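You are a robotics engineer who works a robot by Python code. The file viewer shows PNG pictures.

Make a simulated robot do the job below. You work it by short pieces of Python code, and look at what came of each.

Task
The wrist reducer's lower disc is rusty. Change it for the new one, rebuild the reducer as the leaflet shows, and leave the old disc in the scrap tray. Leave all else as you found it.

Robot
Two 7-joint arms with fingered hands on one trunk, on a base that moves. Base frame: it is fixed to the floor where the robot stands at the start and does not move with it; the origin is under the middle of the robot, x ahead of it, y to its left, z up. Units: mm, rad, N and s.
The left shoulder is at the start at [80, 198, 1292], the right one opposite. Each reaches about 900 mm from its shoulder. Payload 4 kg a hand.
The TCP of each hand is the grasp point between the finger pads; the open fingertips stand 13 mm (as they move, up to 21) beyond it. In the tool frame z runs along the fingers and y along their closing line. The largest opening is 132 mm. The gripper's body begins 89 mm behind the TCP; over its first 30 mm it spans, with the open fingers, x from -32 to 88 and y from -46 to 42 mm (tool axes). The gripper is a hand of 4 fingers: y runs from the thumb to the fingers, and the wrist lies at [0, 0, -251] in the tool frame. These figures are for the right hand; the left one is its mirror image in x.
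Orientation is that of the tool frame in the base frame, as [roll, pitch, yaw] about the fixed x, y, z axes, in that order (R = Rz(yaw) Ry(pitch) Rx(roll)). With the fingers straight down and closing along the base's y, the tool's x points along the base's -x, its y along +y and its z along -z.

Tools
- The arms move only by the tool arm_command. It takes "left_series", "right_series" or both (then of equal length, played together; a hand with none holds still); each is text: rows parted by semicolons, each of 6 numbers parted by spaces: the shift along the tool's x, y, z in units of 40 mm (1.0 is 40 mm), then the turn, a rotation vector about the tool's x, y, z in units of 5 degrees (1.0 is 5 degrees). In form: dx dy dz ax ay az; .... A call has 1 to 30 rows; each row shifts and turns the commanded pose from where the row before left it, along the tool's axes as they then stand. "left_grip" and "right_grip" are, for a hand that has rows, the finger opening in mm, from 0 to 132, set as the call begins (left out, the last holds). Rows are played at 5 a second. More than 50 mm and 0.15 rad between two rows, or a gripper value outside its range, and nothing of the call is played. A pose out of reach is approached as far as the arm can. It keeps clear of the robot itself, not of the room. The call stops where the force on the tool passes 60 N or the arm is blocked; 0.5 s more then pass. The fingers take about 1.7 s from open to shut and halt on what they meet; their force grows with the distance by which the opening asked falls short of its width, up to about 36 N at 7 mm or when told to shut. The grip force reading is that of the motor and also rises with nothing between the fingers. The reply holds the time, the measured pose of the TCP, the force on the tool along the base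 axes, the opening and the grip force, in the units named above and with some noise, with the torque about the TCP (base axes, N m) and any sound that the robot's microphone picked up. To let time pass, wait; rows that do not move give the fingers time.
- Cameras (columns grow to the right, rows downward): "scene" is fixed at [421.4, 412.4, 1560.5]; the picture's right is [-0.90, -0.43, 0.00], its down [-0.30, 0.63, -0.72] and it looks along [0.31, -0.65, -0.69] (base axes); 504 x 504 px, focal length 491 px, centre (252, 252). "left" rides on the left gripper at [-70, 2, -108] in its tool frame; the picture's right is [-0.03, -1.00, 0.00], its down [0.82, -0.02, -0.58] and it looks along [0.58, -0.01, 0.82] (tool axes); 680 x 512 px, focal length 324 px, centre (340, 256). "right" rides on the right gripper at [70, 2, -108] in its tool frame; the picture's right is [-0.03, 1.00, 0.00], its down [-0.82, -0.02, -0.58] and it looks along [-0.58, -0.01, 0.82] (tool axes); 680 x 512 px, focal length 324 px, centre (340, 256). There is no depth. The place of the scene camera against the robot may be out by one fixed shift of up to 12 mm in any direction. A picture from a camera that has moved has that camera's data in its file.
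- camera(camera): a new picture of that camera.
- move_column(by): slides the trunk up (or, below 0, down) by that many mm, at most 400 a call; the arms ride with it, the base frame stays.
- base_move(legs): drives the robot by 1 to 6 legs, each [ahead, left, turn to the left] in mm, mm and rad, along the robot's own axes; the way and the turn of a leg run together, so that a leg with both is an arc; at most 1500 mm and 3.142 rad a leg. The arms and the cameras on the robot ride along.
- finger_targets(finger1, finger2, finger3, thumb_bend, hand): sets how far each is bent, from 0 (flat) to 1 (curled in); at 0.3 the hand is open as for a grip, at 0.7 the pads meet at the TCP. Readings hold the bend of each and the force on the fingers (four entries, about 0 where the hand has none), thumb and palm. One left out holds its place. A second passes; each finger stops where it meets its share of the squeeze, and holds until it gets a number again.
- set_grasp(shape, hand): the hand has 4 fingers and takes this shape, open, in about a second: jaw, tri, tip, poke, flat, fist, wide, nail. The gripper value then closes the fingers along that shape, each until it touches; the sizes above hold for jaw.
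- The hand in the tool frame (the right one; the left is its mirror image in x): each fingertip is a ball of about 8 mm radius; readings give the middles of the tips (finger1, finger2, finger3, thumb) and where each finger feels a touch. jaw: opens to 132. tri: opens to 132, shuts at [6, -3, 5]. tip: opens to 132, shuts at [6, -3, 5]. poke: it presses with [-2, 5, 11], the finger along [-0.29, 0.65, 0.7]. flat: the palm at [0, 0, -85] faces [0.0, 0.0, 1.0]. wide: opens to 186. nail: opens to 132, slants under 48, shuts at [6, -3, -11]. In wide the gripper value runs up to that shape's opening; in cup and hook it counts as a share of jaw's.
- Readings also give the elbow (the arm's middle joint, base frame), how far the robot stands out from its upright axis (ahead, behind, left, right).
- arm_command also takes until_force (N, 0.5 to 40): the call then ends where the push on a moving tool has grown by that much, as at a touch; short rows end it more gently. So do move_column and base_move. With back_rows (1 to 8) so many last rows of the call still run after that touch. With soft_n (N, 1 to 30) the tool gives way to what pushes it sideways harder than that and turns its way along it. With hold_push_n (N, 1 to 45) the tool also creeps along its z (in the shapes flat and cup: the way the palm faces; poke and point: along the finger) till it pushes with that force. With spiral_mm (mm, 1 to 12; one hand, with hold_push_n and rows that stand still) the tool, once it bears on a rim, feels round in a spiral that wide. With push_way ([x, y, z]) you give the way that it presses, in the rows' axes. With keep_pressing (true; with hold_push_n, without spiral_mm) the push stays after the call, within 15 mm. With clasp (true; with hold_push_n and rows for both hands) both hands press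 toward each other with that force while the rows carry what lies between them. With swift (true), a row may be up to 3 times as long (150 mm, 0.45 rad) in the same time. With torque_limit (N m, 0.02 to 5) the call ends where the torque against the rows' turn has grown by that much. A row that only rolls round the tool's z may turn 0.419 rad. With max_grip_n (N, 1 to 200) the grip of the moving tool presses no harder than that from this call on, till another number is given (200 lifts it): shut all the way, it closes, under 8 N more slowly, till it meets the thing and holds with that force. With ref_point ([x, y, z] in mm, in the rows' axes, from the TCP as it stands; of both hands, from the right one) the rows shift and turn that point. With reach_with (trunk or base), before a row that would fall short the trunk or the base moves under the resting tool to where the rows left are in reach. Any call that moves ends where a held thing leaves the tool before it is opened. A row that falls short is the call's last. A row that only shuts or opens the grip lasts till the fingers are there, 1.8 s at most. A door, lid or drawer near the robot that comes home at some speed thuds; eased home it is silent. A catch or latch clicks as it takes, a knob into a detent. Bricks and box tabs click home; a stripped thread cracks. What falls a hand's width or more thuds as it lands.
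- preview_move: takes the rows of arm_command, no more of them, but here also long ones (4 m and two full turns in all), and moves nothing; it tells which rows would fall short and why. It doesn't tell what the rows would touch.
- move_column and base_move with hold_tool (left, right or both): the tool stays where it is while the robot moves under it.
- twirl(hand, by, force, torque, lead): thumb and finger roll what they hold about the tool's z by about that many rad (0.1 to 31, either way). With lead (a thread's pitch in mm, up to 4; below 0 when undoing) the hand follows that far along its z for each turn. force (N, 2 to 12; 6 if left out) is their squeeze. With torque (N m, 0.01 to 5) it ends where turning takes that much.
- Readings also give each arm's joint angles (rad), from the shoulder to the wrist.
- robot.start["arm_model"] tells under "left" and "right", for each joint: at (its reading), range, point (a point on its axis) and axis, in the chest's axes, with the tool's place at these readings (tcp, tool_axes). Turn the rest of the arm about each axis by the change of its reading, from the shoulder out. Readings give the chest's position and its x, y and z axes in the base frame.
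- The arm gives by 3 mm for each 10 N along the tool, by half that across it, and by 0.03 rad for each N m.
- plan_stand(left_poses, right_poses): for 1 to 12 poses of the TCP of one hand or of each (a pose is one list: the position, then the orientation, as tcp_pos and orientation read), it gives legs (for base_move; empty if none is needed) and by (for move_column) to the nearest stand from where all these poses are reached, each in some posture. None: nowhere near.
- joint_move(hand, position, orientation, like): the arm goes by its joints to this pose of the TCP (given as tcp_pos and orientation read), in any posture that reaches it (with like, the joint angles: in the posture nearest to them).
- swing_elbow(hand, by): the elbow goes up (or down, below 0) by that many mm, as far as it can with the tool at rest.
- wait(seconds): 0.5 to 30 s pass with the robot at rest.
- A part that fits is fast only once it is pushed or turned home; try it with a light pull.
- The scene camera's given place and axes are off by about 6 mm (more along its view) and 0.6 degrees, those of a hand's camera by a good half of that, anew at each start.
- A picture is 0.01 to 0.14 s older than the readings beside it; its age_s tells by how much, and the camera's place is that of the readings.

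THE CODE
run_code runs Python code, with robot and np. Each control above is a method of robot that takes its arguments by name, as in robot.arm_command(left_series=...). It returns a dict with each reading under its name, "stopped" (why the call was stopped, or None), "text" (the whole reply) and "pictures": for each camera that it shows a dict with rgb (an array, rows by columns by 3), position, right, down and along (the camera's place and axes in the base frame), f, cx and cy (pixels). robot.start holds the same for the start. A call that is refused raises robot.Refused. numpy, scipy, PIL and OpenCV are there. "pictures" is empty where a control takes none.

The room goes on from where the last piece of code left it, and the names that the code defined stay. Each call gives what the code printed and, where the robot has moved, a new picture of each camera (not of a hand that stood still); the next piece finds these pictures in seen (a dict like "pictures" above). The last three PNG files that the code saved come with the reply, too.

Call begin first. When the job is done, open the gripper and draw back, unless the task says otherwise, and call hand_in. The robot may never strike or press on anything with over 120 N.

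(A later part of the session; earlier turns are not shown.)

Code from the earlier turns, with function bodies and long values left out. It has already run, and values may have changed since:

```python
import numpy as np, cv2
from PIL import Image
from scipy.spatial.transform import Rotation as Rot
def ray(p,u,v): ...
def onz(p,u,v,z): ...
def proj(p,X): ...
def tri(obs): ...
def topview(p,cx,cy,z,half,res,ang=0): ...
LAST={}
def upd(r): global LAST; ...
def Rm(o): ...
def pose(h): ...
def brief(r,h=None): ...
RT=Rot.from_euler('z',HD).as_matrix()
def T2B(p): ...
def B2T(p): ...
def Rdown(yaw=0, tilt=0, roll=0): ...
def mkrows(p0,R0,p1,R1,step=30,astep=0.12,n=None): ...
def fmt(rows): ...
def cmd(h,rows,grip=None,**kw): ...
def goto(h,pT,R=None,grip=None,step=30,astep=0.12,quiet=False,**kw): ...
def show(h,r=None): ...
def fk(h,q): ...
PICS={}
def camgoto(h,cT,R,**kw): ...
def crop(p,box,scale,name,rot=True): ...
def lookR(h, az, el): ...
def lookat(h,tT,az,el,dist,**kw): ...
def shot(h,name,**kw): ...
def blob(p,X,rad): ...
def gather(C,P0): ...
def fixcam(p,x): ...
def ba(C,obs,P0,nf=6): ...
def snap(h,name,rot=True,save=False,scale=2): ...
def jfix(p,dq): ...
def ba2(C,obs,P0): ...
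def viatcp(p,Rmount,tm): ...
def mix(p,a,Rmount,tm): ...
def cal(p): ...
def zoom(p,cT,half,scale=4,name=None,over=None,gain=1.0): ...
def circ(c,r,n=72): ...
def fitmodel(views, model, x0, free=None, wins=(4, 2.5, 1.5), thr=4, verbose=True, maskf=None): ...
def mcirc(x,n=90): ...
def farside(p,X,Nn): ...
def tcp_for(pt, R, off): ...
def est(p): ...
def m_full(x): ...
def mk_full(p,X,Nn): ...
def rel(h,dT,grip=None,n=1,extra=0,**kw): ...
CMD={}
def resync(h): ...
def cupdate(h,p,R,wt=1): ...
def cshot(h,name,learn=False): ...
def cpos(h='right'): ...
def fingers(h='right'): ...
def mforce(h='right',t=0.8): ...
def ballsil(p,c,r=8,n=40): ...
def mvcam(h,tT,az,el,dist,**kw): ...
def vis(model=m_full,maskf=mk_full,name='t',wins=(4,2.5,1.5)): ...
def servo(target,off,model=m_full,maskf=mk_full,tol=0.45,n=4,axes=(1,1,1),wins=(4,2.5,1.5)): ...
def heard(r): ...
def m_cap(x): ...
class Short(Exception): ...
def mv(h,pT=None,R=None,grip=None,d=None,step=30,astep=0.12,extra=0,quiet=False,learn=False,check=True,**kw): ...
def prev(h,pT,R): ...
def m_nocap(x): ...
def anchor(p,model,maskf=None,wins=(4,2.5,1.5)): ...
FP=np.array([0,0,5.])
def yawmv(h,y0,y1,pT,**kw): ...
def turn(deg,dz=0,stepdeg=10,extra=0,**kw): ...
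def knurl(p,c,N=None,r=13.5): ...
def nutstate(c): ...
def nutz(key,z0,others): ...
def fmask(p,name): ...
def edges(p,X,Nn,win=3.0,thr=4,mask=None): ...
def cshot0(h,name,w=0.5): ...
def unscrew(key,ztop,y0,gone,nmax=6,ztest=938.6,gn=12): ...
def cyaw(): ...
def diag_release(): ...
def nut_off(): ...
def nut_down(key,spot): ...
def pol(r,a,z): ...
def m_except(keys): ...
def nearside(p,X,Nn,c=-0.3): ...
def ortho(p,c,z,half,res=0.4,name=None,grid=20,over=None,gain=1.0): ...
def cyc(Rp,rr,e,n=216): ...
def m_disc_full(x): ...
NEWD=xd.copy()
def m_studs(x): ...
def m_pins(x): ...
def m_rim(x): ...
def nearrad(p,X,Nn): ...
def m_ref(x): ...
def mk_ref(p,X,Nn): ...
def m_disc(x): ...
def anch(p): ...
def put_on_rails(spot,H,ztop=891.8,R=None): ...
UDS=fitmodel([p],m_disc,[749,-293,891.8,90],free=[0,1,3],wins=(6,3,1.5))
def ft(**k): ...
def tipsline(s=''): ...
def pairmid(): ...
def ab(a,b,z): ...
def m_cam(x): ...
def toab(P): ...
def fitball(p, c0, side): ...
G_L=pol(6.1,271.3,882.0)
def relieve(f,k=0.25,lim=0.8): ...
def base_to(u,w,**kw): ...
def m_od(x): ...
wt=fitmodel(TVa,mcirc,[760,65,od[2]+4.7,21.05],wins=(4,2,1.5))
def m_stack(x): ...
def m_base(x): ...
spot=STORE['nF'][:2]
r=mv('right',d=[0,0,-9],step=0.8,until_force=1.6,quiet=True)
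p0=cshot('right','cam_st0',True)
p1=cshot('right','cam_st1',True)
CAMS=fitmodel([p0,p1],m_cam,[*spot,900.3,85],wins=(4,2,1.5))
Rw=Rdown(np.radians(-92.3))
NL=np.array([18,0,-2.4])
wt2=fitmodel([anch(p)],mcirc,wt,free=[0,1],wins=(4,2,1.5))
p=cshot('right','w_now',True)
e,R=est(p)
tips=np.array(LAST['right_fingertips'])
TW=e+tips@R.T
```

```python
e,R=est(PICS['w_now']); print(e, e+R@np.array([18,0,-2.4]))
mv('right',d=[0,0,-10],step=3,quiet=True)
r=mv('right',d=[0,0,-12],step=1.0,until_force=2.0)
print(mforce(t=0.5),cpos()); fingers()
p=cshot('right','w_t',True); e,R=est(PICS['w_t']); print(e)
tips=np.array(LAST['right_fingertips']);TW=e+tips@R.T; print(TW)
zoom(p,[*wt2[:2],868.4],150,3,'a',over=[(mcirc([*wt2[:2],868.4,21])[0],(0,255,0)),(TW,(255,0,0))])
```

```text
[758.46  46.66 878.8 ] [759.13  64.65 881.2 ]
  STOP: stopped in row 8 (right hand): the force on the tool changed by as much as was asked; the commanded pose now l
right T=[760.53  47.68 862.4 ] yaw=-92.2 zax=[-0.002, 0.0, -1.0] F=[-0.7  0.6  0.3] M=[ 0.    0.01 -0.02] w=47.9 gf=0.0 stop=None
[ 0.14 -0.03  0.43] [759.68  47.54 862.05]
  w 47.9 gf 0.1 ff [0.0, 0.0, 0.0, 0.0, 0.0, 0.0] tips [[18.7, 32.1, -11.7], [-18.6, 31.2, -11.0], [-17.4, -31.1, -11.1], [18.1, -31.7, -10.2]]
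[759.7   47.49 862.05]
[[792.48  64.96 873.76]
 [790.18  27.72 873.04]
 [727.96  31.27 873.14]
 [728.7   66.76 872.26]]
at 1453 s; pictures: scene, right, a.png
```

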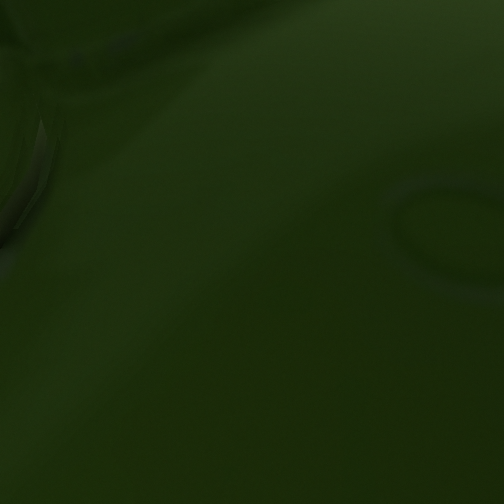

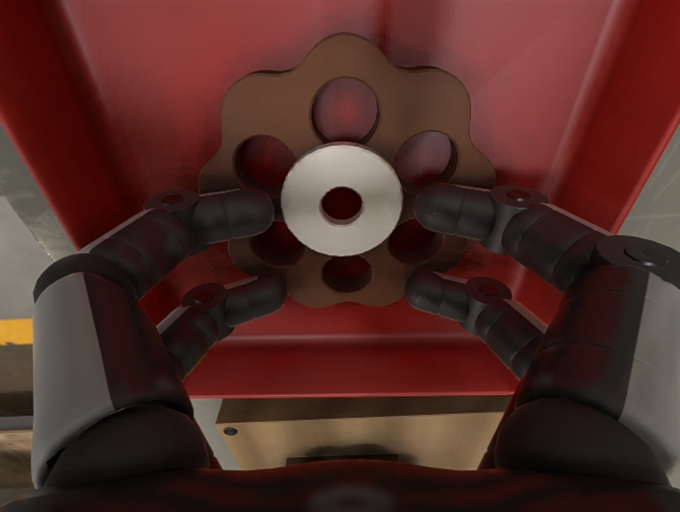

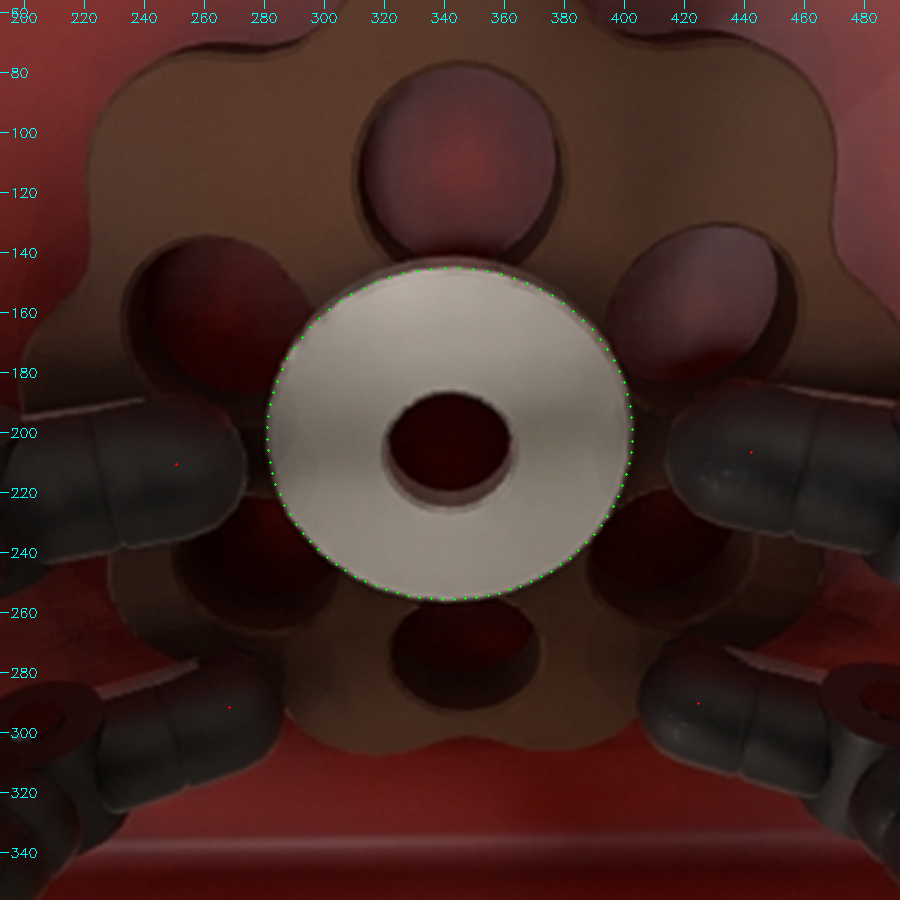

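```python
r=upd(robot.arm_command(right_series='0 0 0 0 0 0;0 0 0 0 0 0;0 0 0 0 0 0;0 0 0 0 0 0',hold_push_n=3)); show('right'); fingers()
r=upd(robot.arm_command(right_series=';'.join(['0 0 0 0 0 0']*6),right_grip=32,hold_push_n=3,max_grip_n=5)); show('right'); fingers(); resync('right')
print(r['text'])
p=cshot('right','w_t2',True); e,R=est(PICS['w_t2']); print(e)
tips=np.array(LAST['right_fingertips']);TW=e+tips@R.T; print(TW)
zoom(p,[*wt2[:2],868.4],150,3,'a',over=[(mcirc([*wt2[:2],868.4,21])[0],(0,255,0)),(TW,(255,0,0))])
```

```text
right T=[760.74  47.23 862.1 ] yaw=-92.2 zax=[-0.002, 0.0, -1.0] F=[-1.6 -0.8  4.2] M=[-0.03  0.02  0.01] w=47.9 gf=0.1 stop=None
  w 47.9 gf 0.1 ff [0.7, 0.5, 2.6, 0.1, 0.4, 0.1] tips [[18.7, 32.1, -11.7], [-18.6, 31.2, -11.0], [-17.4, -31.1, -11.1], [18.4, -32.4, -11.1]]
right T=[759.96  47.96 860.  ] yaw=-92.2 zax=[-0.001, 0.002, -1.0] F=[-0.9 -1.2  3.7] M=[0.06 0.02 0.03] w=32.9 gf=5.2 stop=None
  w 32.9 gf 5.2 ff [4.4, 0.0, 0.1, 0.0, 5.8, 0.1] tips [[17.7, 26.3, -11.6], [-18.6, 20.4, -11.9], [-18.2, -21.1, -12.8], [17.8, -25.3, -10.9]]
time: 1456.0
left_tcp_pos: [743.0, 193.2, 1090.2]
left_orientation: [3.14, -0.471, -1.311]
left_ft_force: [0.6, 0.1, 0.5]
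left_mean force: [0.1, -0.03, -0.06]
left_moment: [-0.04, -0.01, 0.01]
left_width: 185.0
left_finger_force: 0.1
left_shape: wide
left_bend: [0.01, 0.01, 0.01, 0.0]
left_finger forces: [0.0, 0.0, 0.0, 0.0, 0.0, 0.1]
left_fingertips: [[-17.9, 102.7, -12.8], [18.3, 102.5, -13.1], [17.9, -103.1, -13.2], [-17.7, -99.9, -13.6]]
left_joint angles: [-0.031, -0.536, 0.604, 2.337, 2.297, 2.794, -0.257]
left_elbow: [508.0, 410.4, 1112.5]
right_tcp_pos: [708.0, -280.3, 860.0]
right_orientation: [-3.141, -0.002, 1.093]
right_ft_force: [-1.3, -0.7, 3.7]
right_mean force: [-0.06, -0.23, 2.63]
right_moment: [0.06, -0.01, 0.03]
right_width: 32.9
right_finger_force: 5.2
right_shape: nail
right_bend: [0.64, 0.68, 0.68, 0.47]
right_finger forces: [4.4, 0.0, 0.1, 0.0, 5.8, 0.1]
right_fingertips: [[17.7, 26.3, -11.6], [-18.6, 20.4, -11.9], [-18.2, -21.1, -12.8], [17.8, -25.3, -10.9]]
right_touch: [[17.1, 20.6, -8.6], -, -, [18.9, -20.9, -7.9]]
right_joint angles: [0.311, 0.342, 0.051, 1.264, 2.464, 2.032, 2.183]
right_elbow: [483.8, -70.8, 1124.1]
right joints allow a turn about the tool's z of: [0.698, -5.236]
trunk travel left (down, up): [-832.0, 8.0]
robot x, y, heading: [387.5, 252.9, -0.447]
stands out: [595.0, 275.0, 275.0, 397.0]
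chest position: [385.0, 249.4, 1422.7]
chest axes: [[0.9018, -0.4322, -0.001], [0.4322, 0.9018, 0.0003], [0.0008, -0.0007, 1.0]]
[759.24  47.81 860.58]
[[786.18  64.48 872.25]
 [778.92  28.43 872.45]
 [737.47  30.38 873.32]
 [734.62  66.51 871.51]]
at 1457 s; pictures: scene, right, a.png
```

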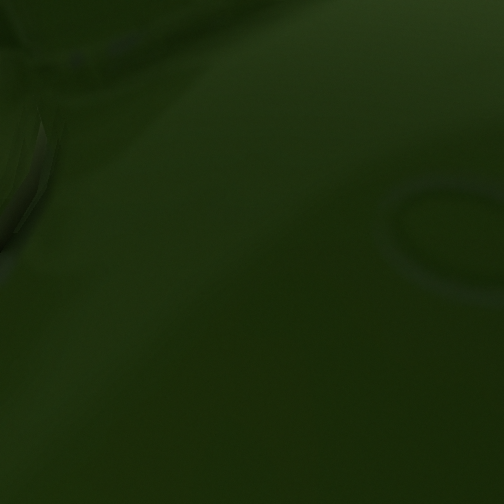

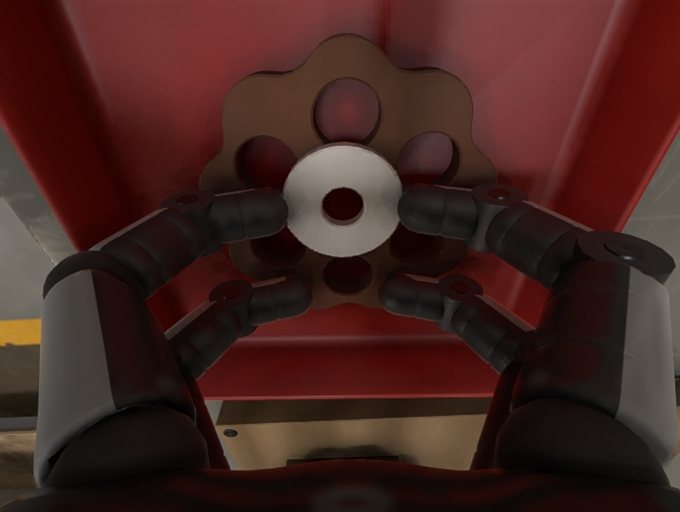

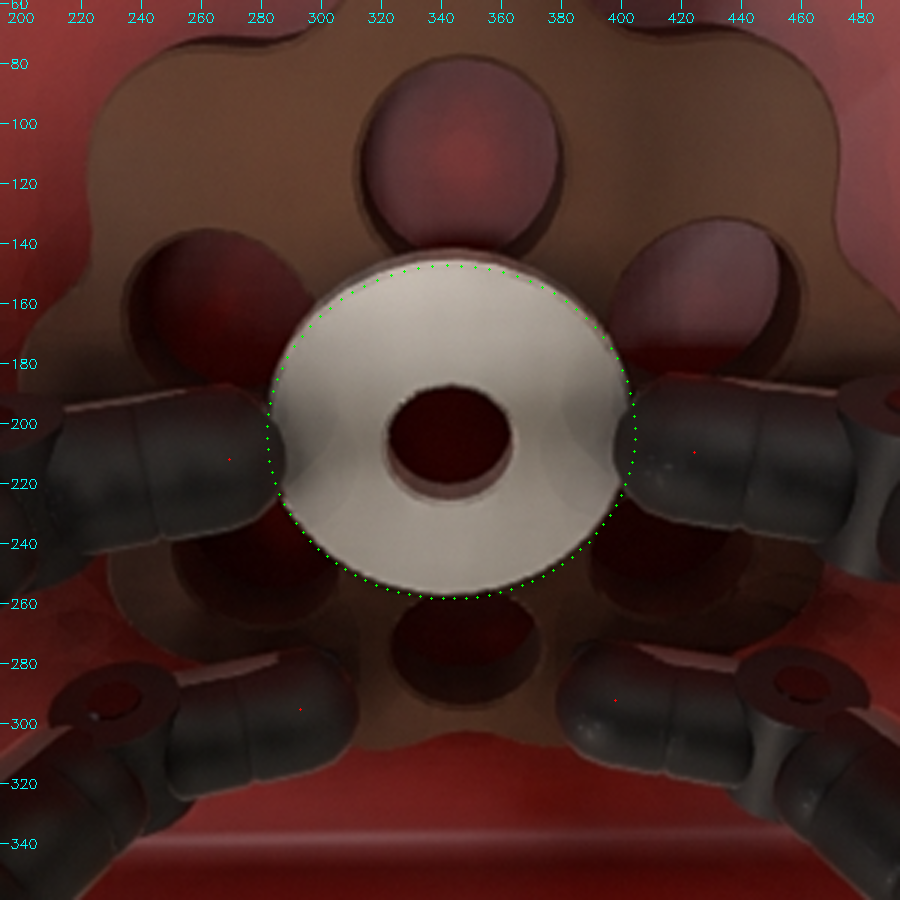

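```python
mv('right',d=[0,0,9],step=3,quiet=True); fingers()
p=cshot('right','w_t3',True); e,R=est(PICS['w_t3']); print(e)
f=fitmodel([p],mcirc,[760,65,876,21],free=[0,1,2],wins=(8,3,1.5)); print(R.T@(f[:3]-e))
zoom(p,[*wt2[:2],868.4],150,3,'a',over=[(mcirc(f)[0],(0,255,0))])
```

```text
w 32.9 gf 3.2 ff [1.2, 0.1, 0.1, 0.1, 1.4, 0.0] tips [[17.7, 26.3, -11.6], [-18.7, 23.0, -11.4], [-17.5, -23.0, -11.7], [17.8, -25.3, -10.9]]
[759.41  47.84 867.89]
fit [759.65  65.51 874.15  21.  ] n [69] of 90 med|r| 0.19
[17.66 -0.41 -6.27]
at 1459 s; pictures: scene, right, a.png
```

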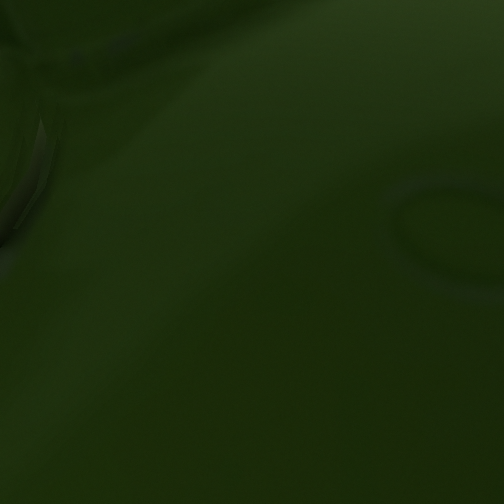

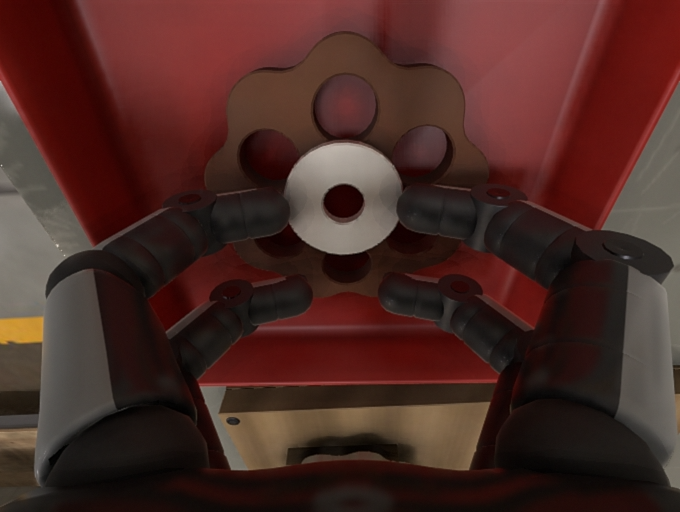

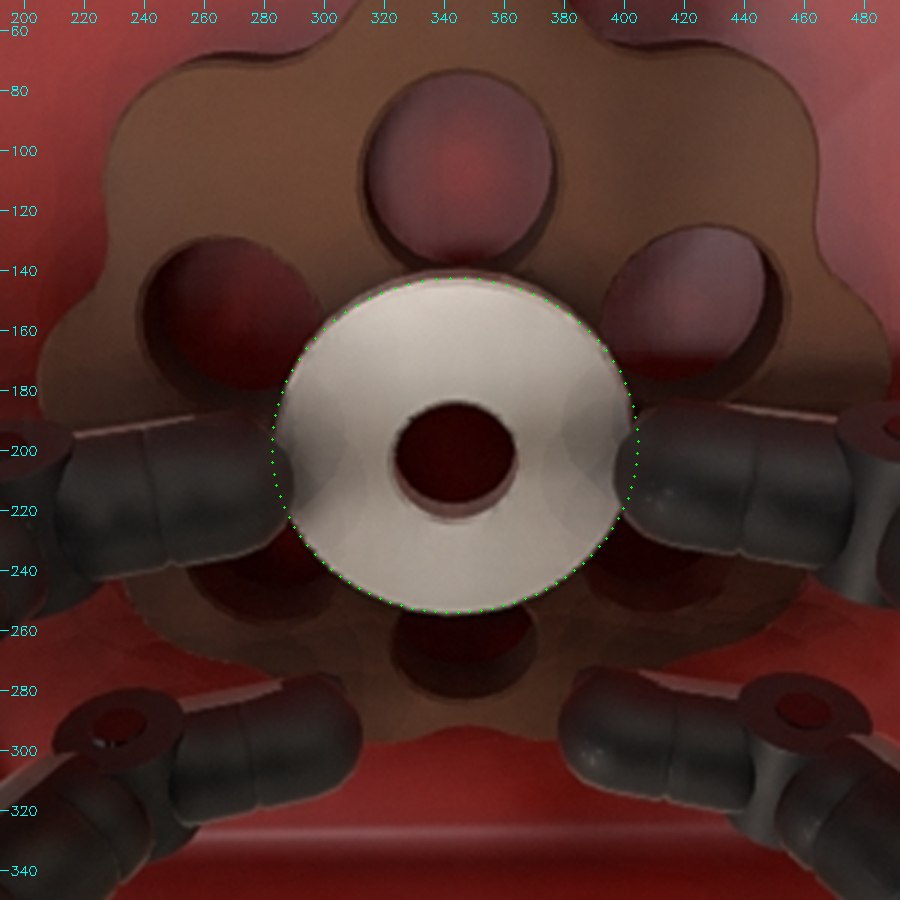

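```python
print(LAST['right_touch'])
upd(robot.wait(seconds=3)); fingers(); print(LAST['right_touch'])
p=cshot('right','w_t4',True); e,R=est(PICS['w_t4']); print(e)
def m_wash(x): # centre top, tilts
    A,N=mcirc([0,0,0,21.],80);B,N2=mcirc([0,0,0,7.25],40)
    X=np.vstack([A,B]);Nn=np.vstack([N,N2])
    if len(x)>3: X=X@Rot.from_rotvec(np.radians([x[3],x[4],0])).as_matrix().T
    return X+x[:3],Nn
f=fitmodel([p],m_wash,[*f[:3],0,0],wins=(4,3,1.5)); print(R.T@(f[:3]-e))
zoom(p,f[:3],100,4,'a',over=[(m_wash(f)[0],(0,255,0))])
```

```text
[[17.1, 19.9, -3.2], None, None, [18.4, -21.3, -3.9]]
  w 31.8 gf 0.6 ff [2.1, 0.1, 0.1, 0.0, 2.0, 0.1] tips [[18.0, 25.5, -10.1], [-18.0, 22.6, -10.4], [-18.0, -23.3, -10.8], [18.1, -27.1, -10.3]]
[[16.6, 20.7, -3.2], None, None, [17.6, -21.3, -3.3]]
[759.39  47.89 867.89]
fit [759.86  65.19 872.63  -1.96   0.81] n [102] of 120 med|r| 0.14
[17.3  -0.17 -4.75]
at 1462 s; pictures: scene, a.png
```

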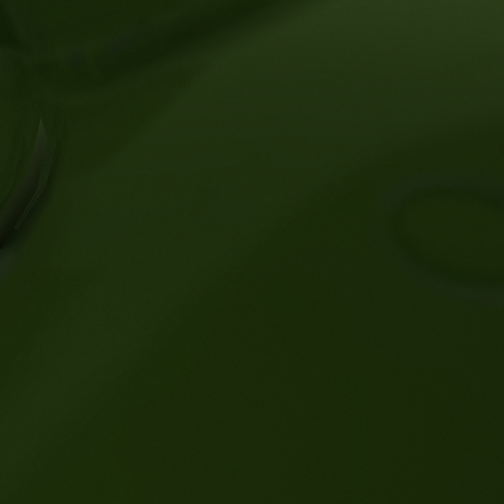

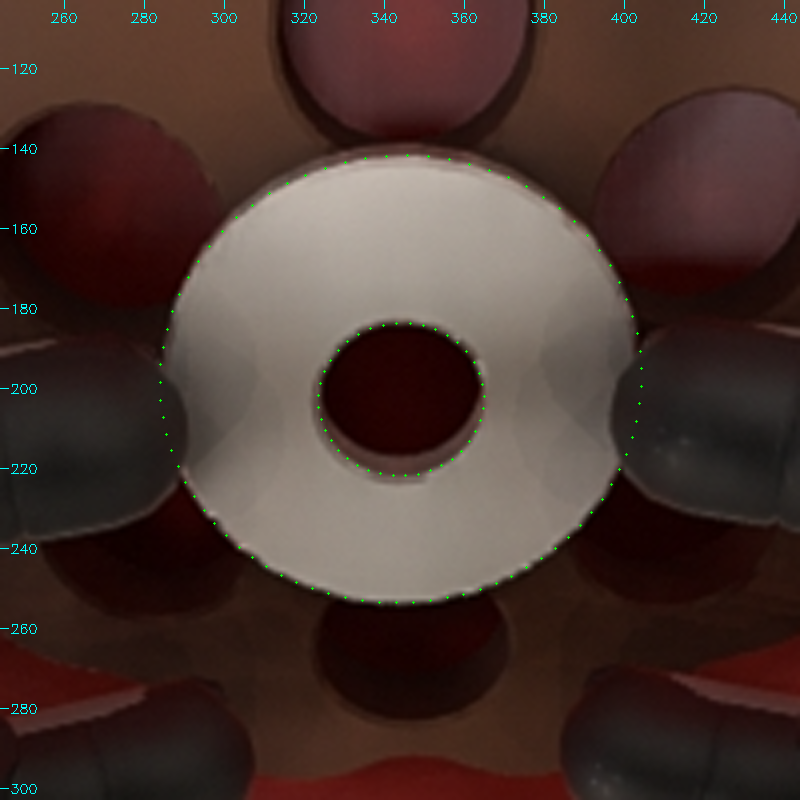

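```python
upd(robot.wait(seconds=5)); fingers(); print(LAST['right_touch'])
p=cshot('right','w_t5',True); e,R=est(PICS['w_t5']); print(e)
f=fitmodel([p],m_wash,f,wins=(4,3,1.5)); print(R.T@(f[:3]-e))
zoom(p,f[:3],100,4,'a',over=[(m_wash(f)[0],(0,255,0))])
```

```text
w 31.8 gf 0.8 ff [2.0, 0.1, 0.0, 0.1, 2.0, 0.1] tips [[18.0, 25.5, -10.1], [-18.0, 22.6, -10.4], [-18.0, -23.3, -10.8], [18.1, -27.1, -10.3]]
[[17.0, 21.2, -2.8], None, None, [18.0, -21.0, -2.9]]
[759.39  47.89 867.89]
fit [759.87  65.19 872.64  -1.94   0.8 ] n [102] of 120 med|r| 0.14
[17.31 -0.17 -4.76]
at 1468 s; pictures: scene, a.png
```

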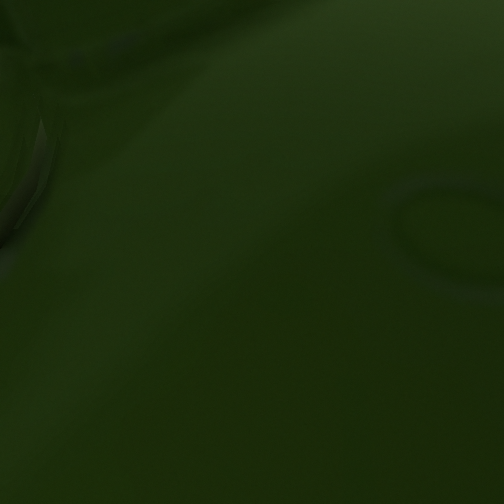

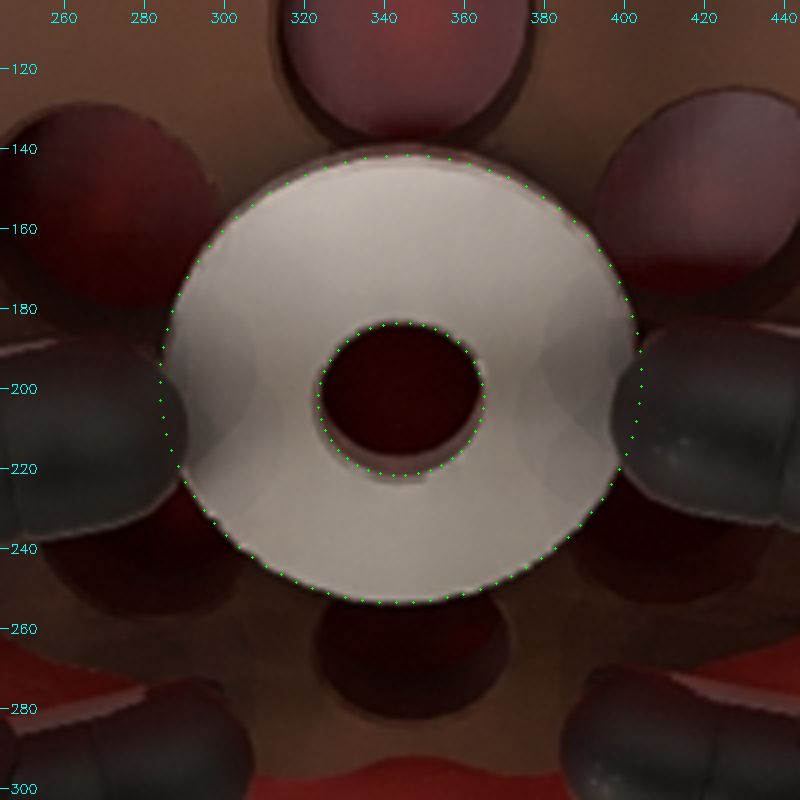

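```python
HW=np.array([17.3,-0.2,-4.76])
Rw=CMD['right'][1]
mv('right',d=[0,0,45],step=5,quiet=True); fingers()
t=tcp_for([841,297,915],Rw,HW); print(t)
mv('right',t,step=9); fingers()
p=cshot('right','w_r1',True); e,R=est(PICS['w_r1']); print(e)
f=fitmodel([p],m_wash,[*(e+R@HW),-2,0.8],wins=(4,3,1.5)); print(R.T@(f[:3]-e))
rails=np.array([[u,w,882] for w in (287,307) for u in np.linspace(828.5,853.5,12)])
zoom(p,f[:3],130,3,'a',over=[(m_wash(f)[0],(0,255,0)),(rails,(255,0,0))])
```

```text
w 31.8 gf 1.5 ff [2.1, 0.1, 0.0, 0.0, 2.0, 0.0] tips [[18.0, 25.5, -10.1], [-18.0, 22.6, -10.4], [-18.0, -23.3, -10.8], [18.1, -27.1, -10.3]]
[840.56 279.71 910.23]
right T=[840.05 281.41 910.2 ] yaw=-92.2 zax=[-0.002, -0.002, -1.0] F=[-0.9 -0.3  0.2] M=[ 0.03 -0.02 -0.02] w=31.8 gf=0.7 stop=None
  w 31.8 gf 0.7 ff [1.9, 0.1, 0.0, 0.0, 2.0, 0.0] tips [[18.0, 25.5, -10.1], [-18.0, 22.6, -10.4], [-18.0, -23.3, -10.8], [18.1, -27.1, -10.3]]
[840.18 281.17 909.9 ]
fit [840.73 298.39 914.24  -2.66   0.39] n [91] of 120 med|r| 0.26
[17.22 -0.1  -4.34]
at 1476 s; pictures: scene, right, a.png
```

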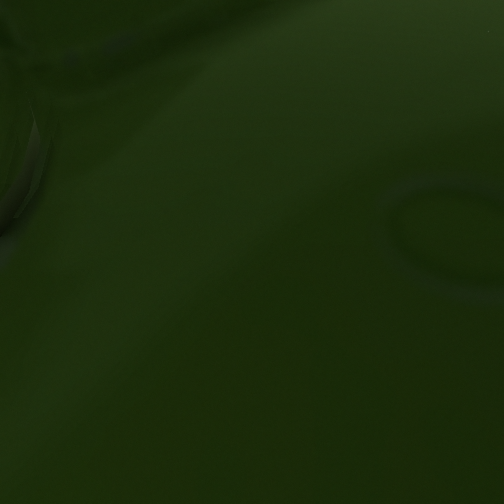

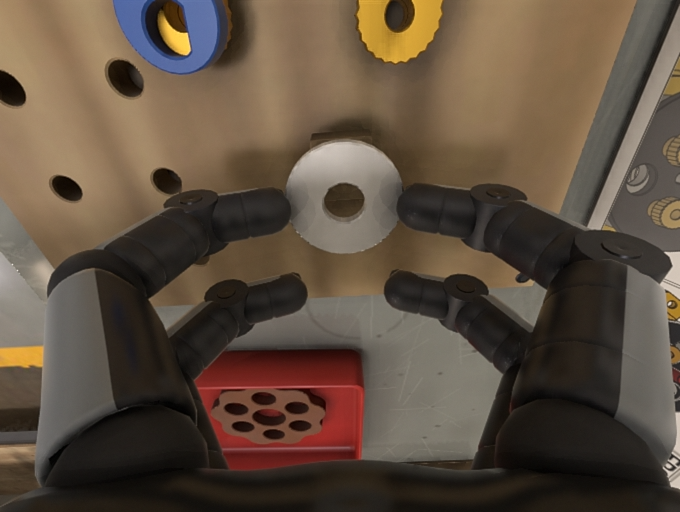

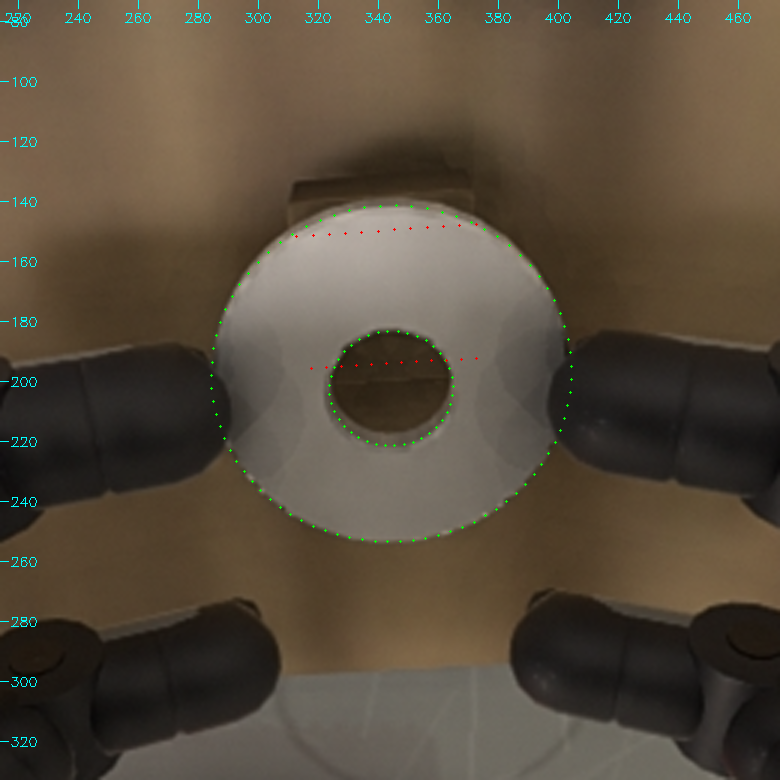

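```python
mv('right',d=[0,-1,-24],step=4,quiet=True)
p=cshot('right','w_r2',True); e,R=est(PICS['w_r2']); print(e,e+R@HW); print(mforce(t=0.5))
for i in range(6):
    mv('right',d=[0,0,-0.8],quiet=True); F=mforce(t=0.5); print(i,F,cpos()); fingers()
    if F[2]>0.3: break
p=cshot('right','w_r3',True); e,R=est(PICS['w_r3'])
f=fitmodel([p],m_wash,[*(e+R@HW),-2,0.8],wins=(4,3,1.5)); print(R.T@(f[:3]-e))
zoom(p,f[:3],130,3,'a',over=[(m_wash(f)[0],(0,255,0)),(rails,(255,0,0))])
```

```text
[841.28 279.76 886.72] [841.73 297.06 891.46]
[ 0.2   0.   -0.31]
0 [ 0.1  -0.19  0.18] [840.64 279.15 885.47]
  w 31.8 gf 0.6 ff [2.0, 0.0, 0.0, 0.1, 2.0, 0.0] tips [[18.0, 25.5, -10.1], [-18.0, 22.6, -10.4], [-18.0, -23.3, -10.8], [18.1, -27.1, -10.3]]
1 [-0.53  0.02 -0.04] [840.64 279.15 884.67]
  w 31.8 gf 0.7 ff [2.0, 0.1, 0.0, 0.0, 2.0, 0.1] tips [[18.0, 25.5, -10.1], [-18.0, 22.6, -10.4], [-18.0, -23.3, -10.8], [18.1, -27.1, -10.3]]
2 [-0.1   0.1   0.08] [840.64 279.15 883.87]
  w 31.8 gf 1.0 ff [2.0, 0.0, 0.0, 0.1, 2.0, 0.1] tips [[18.0, 25.5, -10.1], [-18.0, 22.6, -10.4], [-18.0, -23.3, -10.8], [18.1, -27.1, -10.3]]
3 [-0.12 -0.14  0.06] [840.64 279.15 883.07]
  w 31.8 gf 1.1 ff [2.0, 0.0, 0.1, 0.0, 2.1, 0.0] tips [[18.0, 25.5, -10.1], [-18.0, 22.6, -10.4], [-18.0, -23.3, -10.8], [18.1, -27.1, -10.3]]
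4 [ 0.23 -0.01 -0.1 ] [840.64 279.15 882.27]
  w 31.8 gf 0.8 ff [2.0, 0.0, 0.0, 0.0, 2.2, 0.1] tips [[18.0, 25.5, -10.1], [-18.0, 22.6, -10.4], [-18.0, -23.3, -10.8], [18.1, -27.1, -10.3]]
5 [-0.82 -0.02  2.03] [840.64 279.15 881.47]
  w 32.2 gf 2.0 ff [3.1, 0.0, 0.0, 0.1, 3.3, 0.0] tips [[17.7, 24.9, -11.1], [-18.2, 22.2, -10.9], [-17.6, -22.6, -11.0], [18.1, -27.1, -10.3]]
fit [840.85 296.56 887.07   0.16  -0.14] n [102] of 120 med|r| 0.17
[17.14 -0.25 -4.71]
at 1486 s; pictures: scene, right, a.png
```

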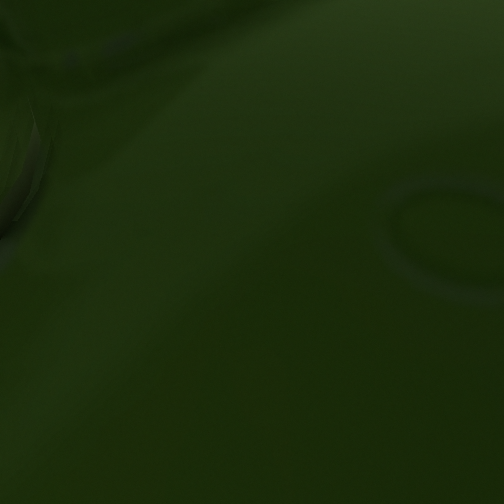

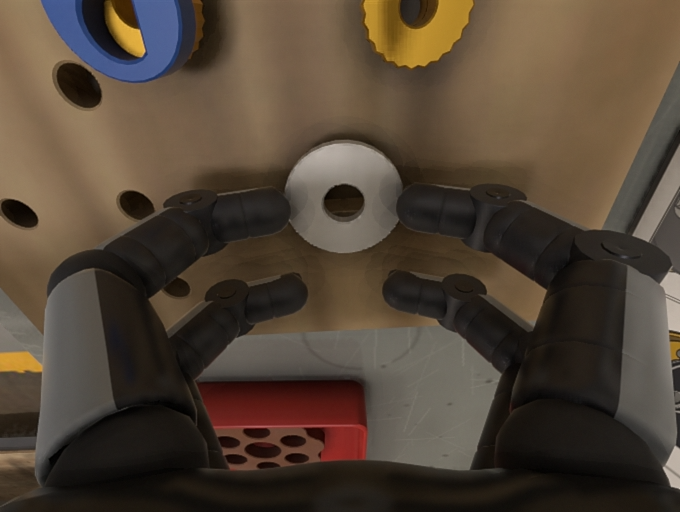

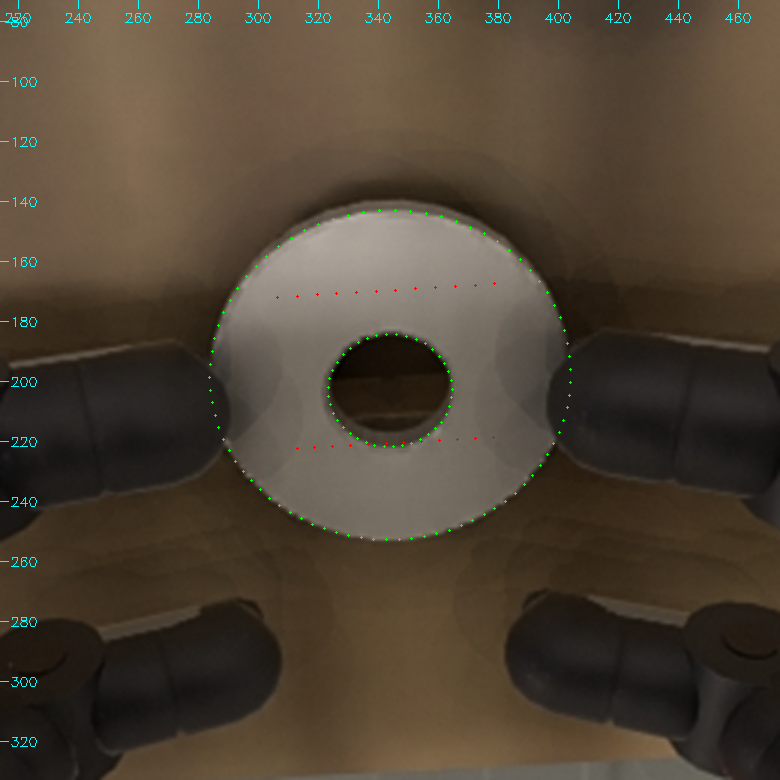

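```python
mv('right',d=[0,0,0.5],quiet=True)
mv('right',d=[0,0,0],grip=47,extra=2,quiet=True); fingers()
mv('right',d=[0,0,15],step=4,quiet=True)
p=cshot('right','w_st',True)
WST=fitmodel([p],m_wash,[841,297,887,0,0],wins=(4,3,1.5))
zoom(p,WST[:3],130,3,'a',over=[(m_wash(WST)[0],(0,255,0)),(rails,(255,0,0))])
mv('right',[800,279,985],step=15,quiet=True)
upd(robot.set_grasp(shape='jaw',hand='right'))
yawmv('right',cyaw(),1.3,[760,250,990],step=15,astep=0.12)
show('right')
```

```text
w 48.0 gf 0.1 ff [0.0, 0.0, 0.0, 0.0, 0.0, 0.0] tips [[18.0, 31.4, -11.2], [-17.8, 30.9, -11.2], [-17.8, -30.7, -11.7], [18.2, -32.8, -10.6]]
fit [841.34 296.2  886.52  -0.05   0.27] n [120] of 120 med|r| 0.17
right T=[760.04 250.16 992.6 ] yaw=1.3 zax=[-0.0, 0.003, -1.0] F=[ 0.4 -0.   0.3] M=[ 0.    0.01 -0.02] w=131.1 gf=0.1 stop=None
at 1496 s; pictures: scene, right, a.png
```

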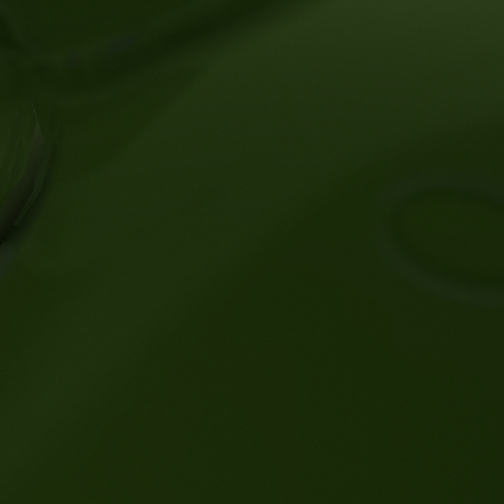

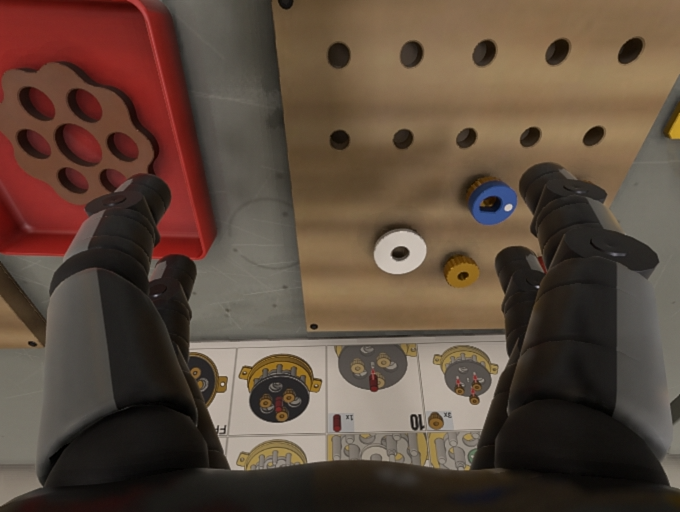

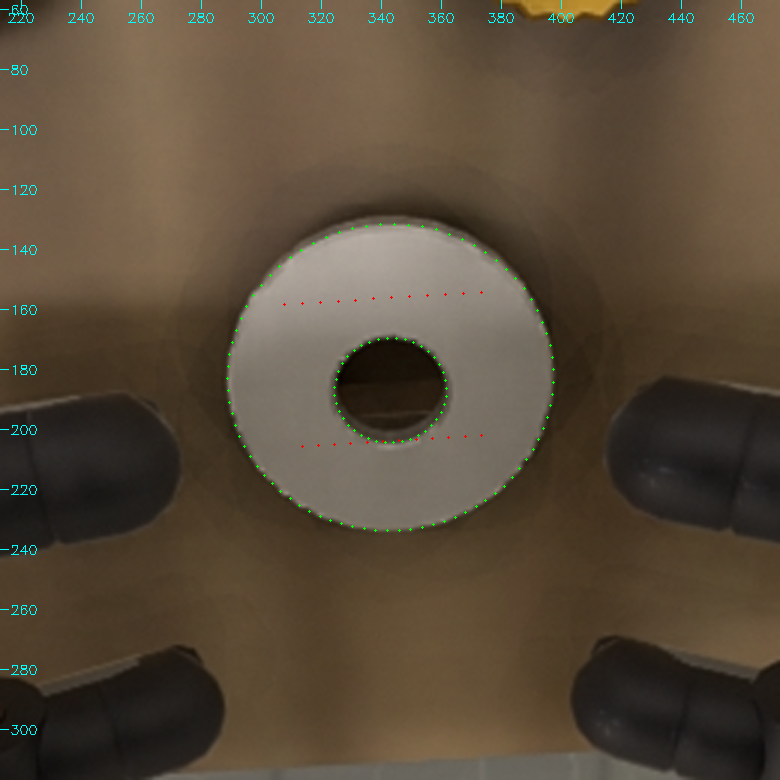

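```python
base_to(248,-20)
print(cpos(),NEWD,UDS,G_L)
mv('right',[775,-152,960],Rdown(np.radians(24.3)),grip=101,step=15)
p=cshot('right','nd1',True)
fd=fitmodel([p],m_disc,[751.8,-151.7,891.8,294.3],wins=(8,4,2,1.5))
zoom(p,fd[:3],130,3,'a',over=[(m_disc(fd)[0],(0,255,0))])
```

```text
base None [] [ 248.91  -22.3  1422.7 ] [213.5, -126.6, -0.442]
[ 767.13 -160.3   990.82] [ 751.77 -151.74  891.84  174.2     2.93    5.9     0.13   10.59   15.25   30.92] [ 749.23 -293.37  891.8    89.63] [741.04 578.   882.  ]
right T=[ 774.62 -151.05  959.2 ] yaw=24.1 zax=[-0.001, -0.003, -1.0] F=[ 0.3 -0.1  1.2] M=[ 0.02 -0.02  0.  ] w=101.1 gf=0.1 stop=None
fit [ 751.35 -151.38  890.74  294.37] n [455] of 480 med|r| 0.36
at 1504 s; pictures: scene, right, left, a.png
```

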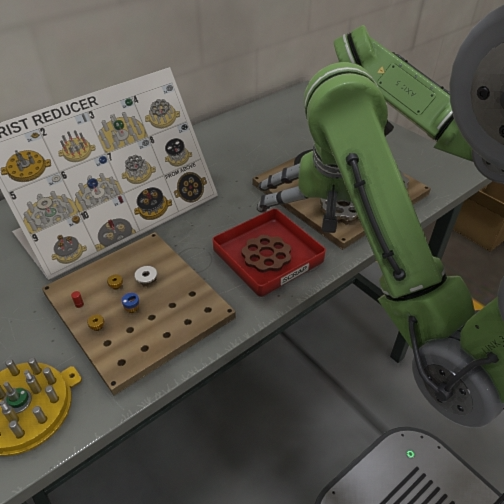

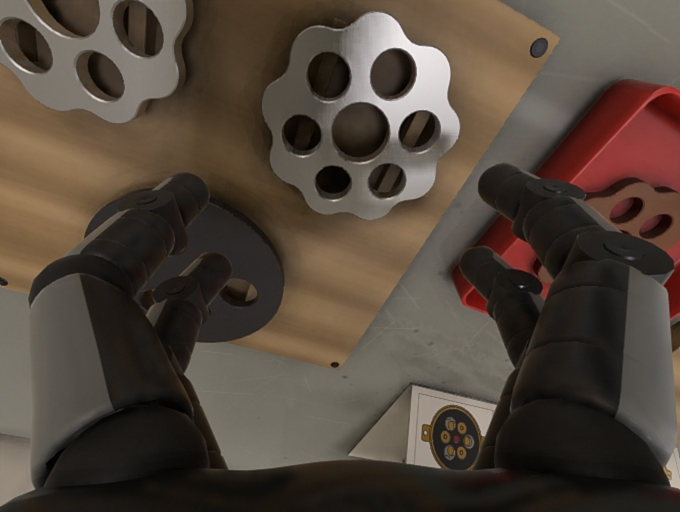

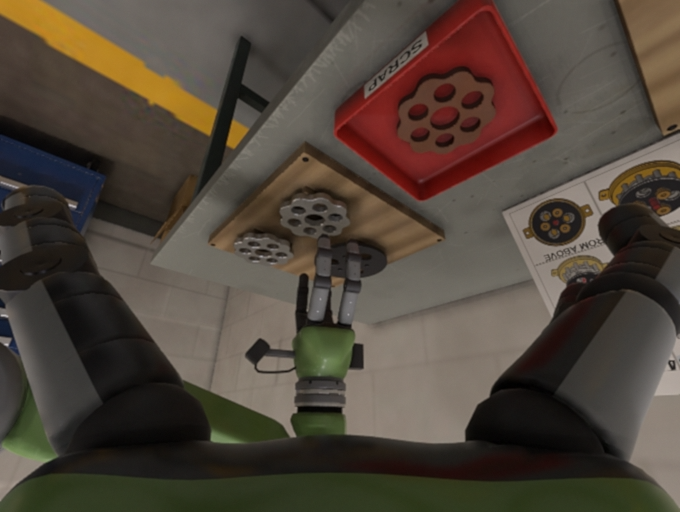

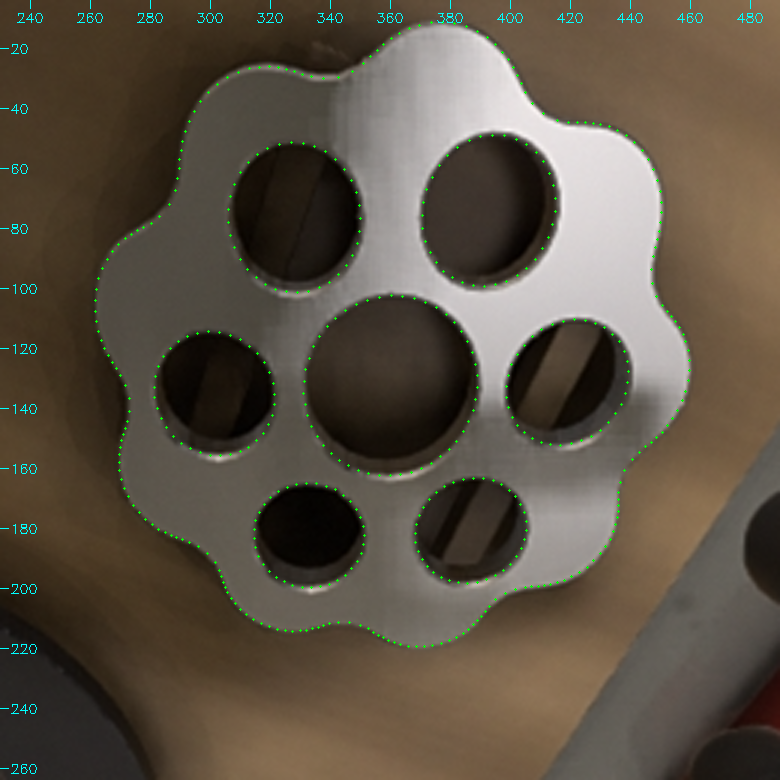

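```python
Rn=Rdown(np.radians(24.35))
ND=np.array([751.6,-151.6,891.8,294.35])
def m_nd(x): 
    X,N=m_disc(ND);return X+x[:3],N
gp=np.array([ND[0]+3.1*np.cos(np.radians(294.35)),ND[1]+3.1*np.sin(np.radians(294.35)),891.8-3.9])
mv('right',tcp_for(gp+[0,0,22],Rn,FP),Rn,step=10)
p,e,R,x=servo(gp+[0,0,22],FP,m_nd,None,n=3)
fd=fitmodel([p],m_disc,[*(ND[:3]+x),294.35],wins=(3,2,1.5)); print(np.degrees(np.arctan2(R[1,1],R[0,1])))
zoom(p,fd[:3],170,2,'a',over=[(m_disc(fd)[0],(0,255,0))])
```

```text
right T=[ 753.63 -155.07  916.5 ] yaw=24.4 zax=[-0.003, -0.004, -1.0] F=[-0.1 -0.  -0.1] M=[-0.01 -0.04 -0.01] w=101.6 gf=0.1 stop=None
  servo at [ 753.41 -154.72  909.97] err [-0.53  0.3  -0.07] off [ 0.04 -0.18  0.97]
  servo at [ 752.86 -154.76  910.32] err [ 0.02  0.34 -0.42] off [ 0.06 -0.22  1.01]
fit [ 751.65 -151.81  892.83  294.43] n [434] of 480 med|r| 0.30
114.51530616662548
at 1507 s; pictures: scene, right, a.png
```

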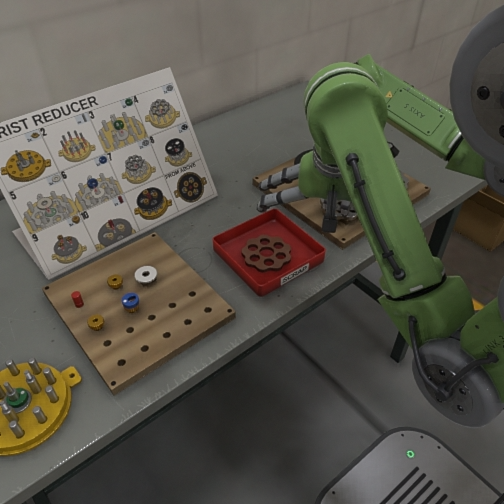

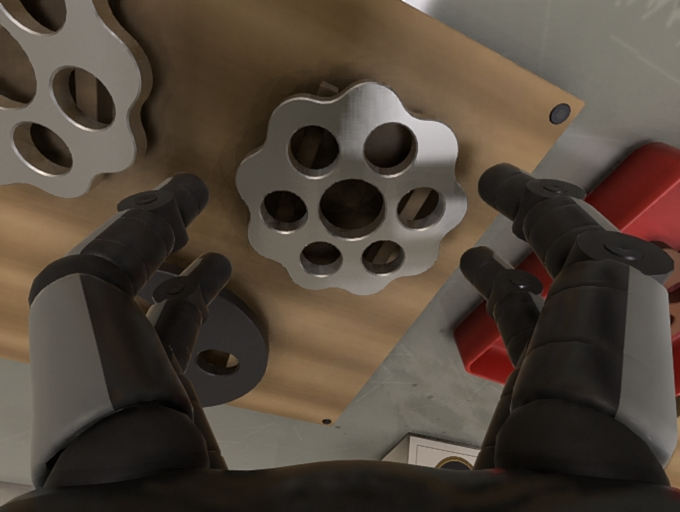

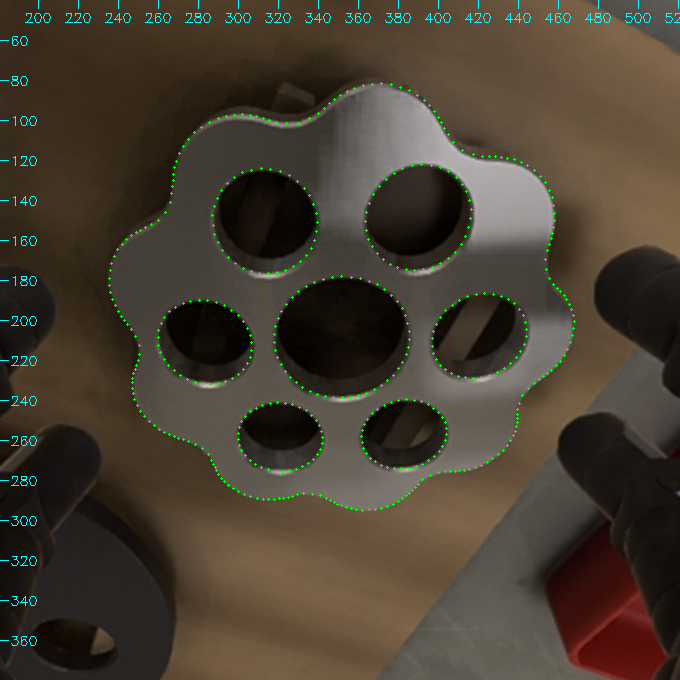

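```python
q=anch(p)
Rt=RT.T@Rn
paths=np.array([gp+Rt@np.array([sx*18,sy*y,0]) for sx in(-1,1) for sy in(-1,1) for y in np.linspace(52,60,5)])
ortho(q,ND[:2],882,80,0.2,'a',over=[(paths,(255,0,0)),(m_disc(ND)[0],(0,255,0))],gain=1.8)
```

```text
at 1507 s; pictures: a.png
```

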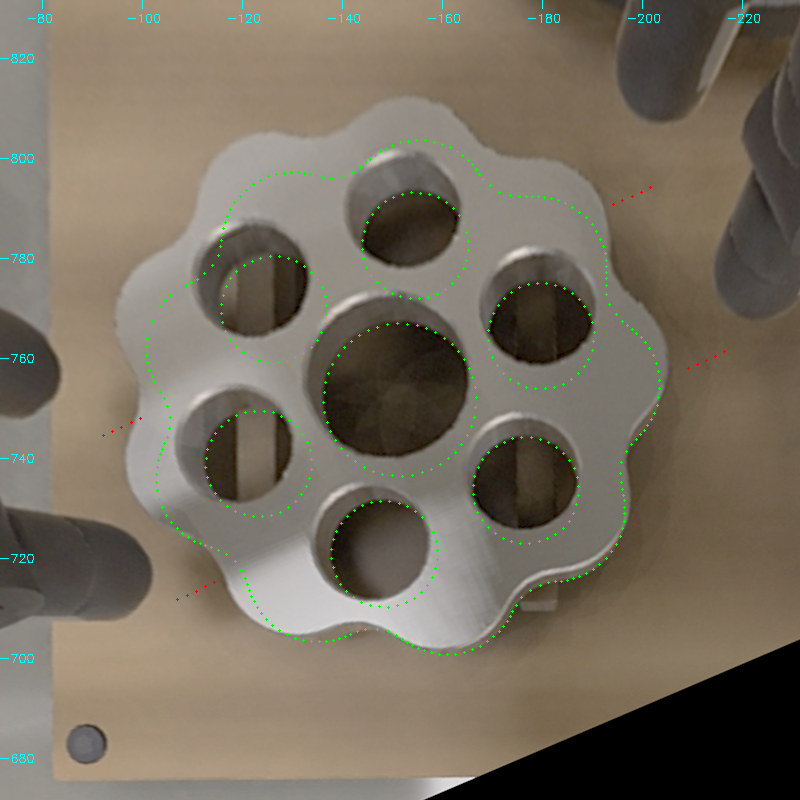

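```python
r=mv('right',d=[0,0.3,-22.3],step=3,until_force=5,quiet=True)
p,e,R,x=servo(gp,FP,m_nd,None,n=3)
mv('right',d=[0,0,0],grip=72,max_grip_n=17,extra=8); fingers(); print(LAST['right_touch'],mforce(t=0.5))
p=cshot('right','nd2',True);e,R=est(PICS['nd2'])
fd=fitmodel([p],m_disc,[*(ND[:3]+x),294.35,0,0],wins=(4,2,1.5)); print(R.T@(fd[:3]-e))
zoom(p,fd[:3],170,2,'a',over=[(m_disc(fd)[0],(0,255,0))])
```

```text
servo at [ 751.75 -153.73  887.38] err [ 1.13 -0.7   0.52] off [ 0.17 -1.22 -0.24]
  servo at [ 752.91 -154.3   888.04] err [-0.03 -0.12 -0.14] off [ 0.15 -0.27  0.73]
right T=[ 752.77 -153.71  893.  ] yaw=24.5 zax=[-0.003, -0.004, -1.0] F=[-0.1  0.7  0.5] M=[ 0.03 -0.01 -0.01] w=86.6 gf=17.2 stop=None
  w 86.6 gf 17.2 ff [14.8, 14.5, 14.2, 0.1, 13.2, 0.1] tips [[17.4, 50.9, 5.7], [-18.8, 50.4, 4.5], [-17.9, -52.0, 5.8], [19.1, -52.5, 6.7]]
[[17.2, 45.8, 5.8], [-17.0, 45.7, 5.4], [-16.7, -47.0, 6.0], [18.5, -47.0, 5.8]] [-0.06  1.2  -0.06]
fit [ 751.97 -152.39  892.48  294.39    0.09   -0.17] n [370] of 480 med|r| 0.32
[0.2  2.08 1.25]
at 1514 s; pictures: scene, right, a.png
```

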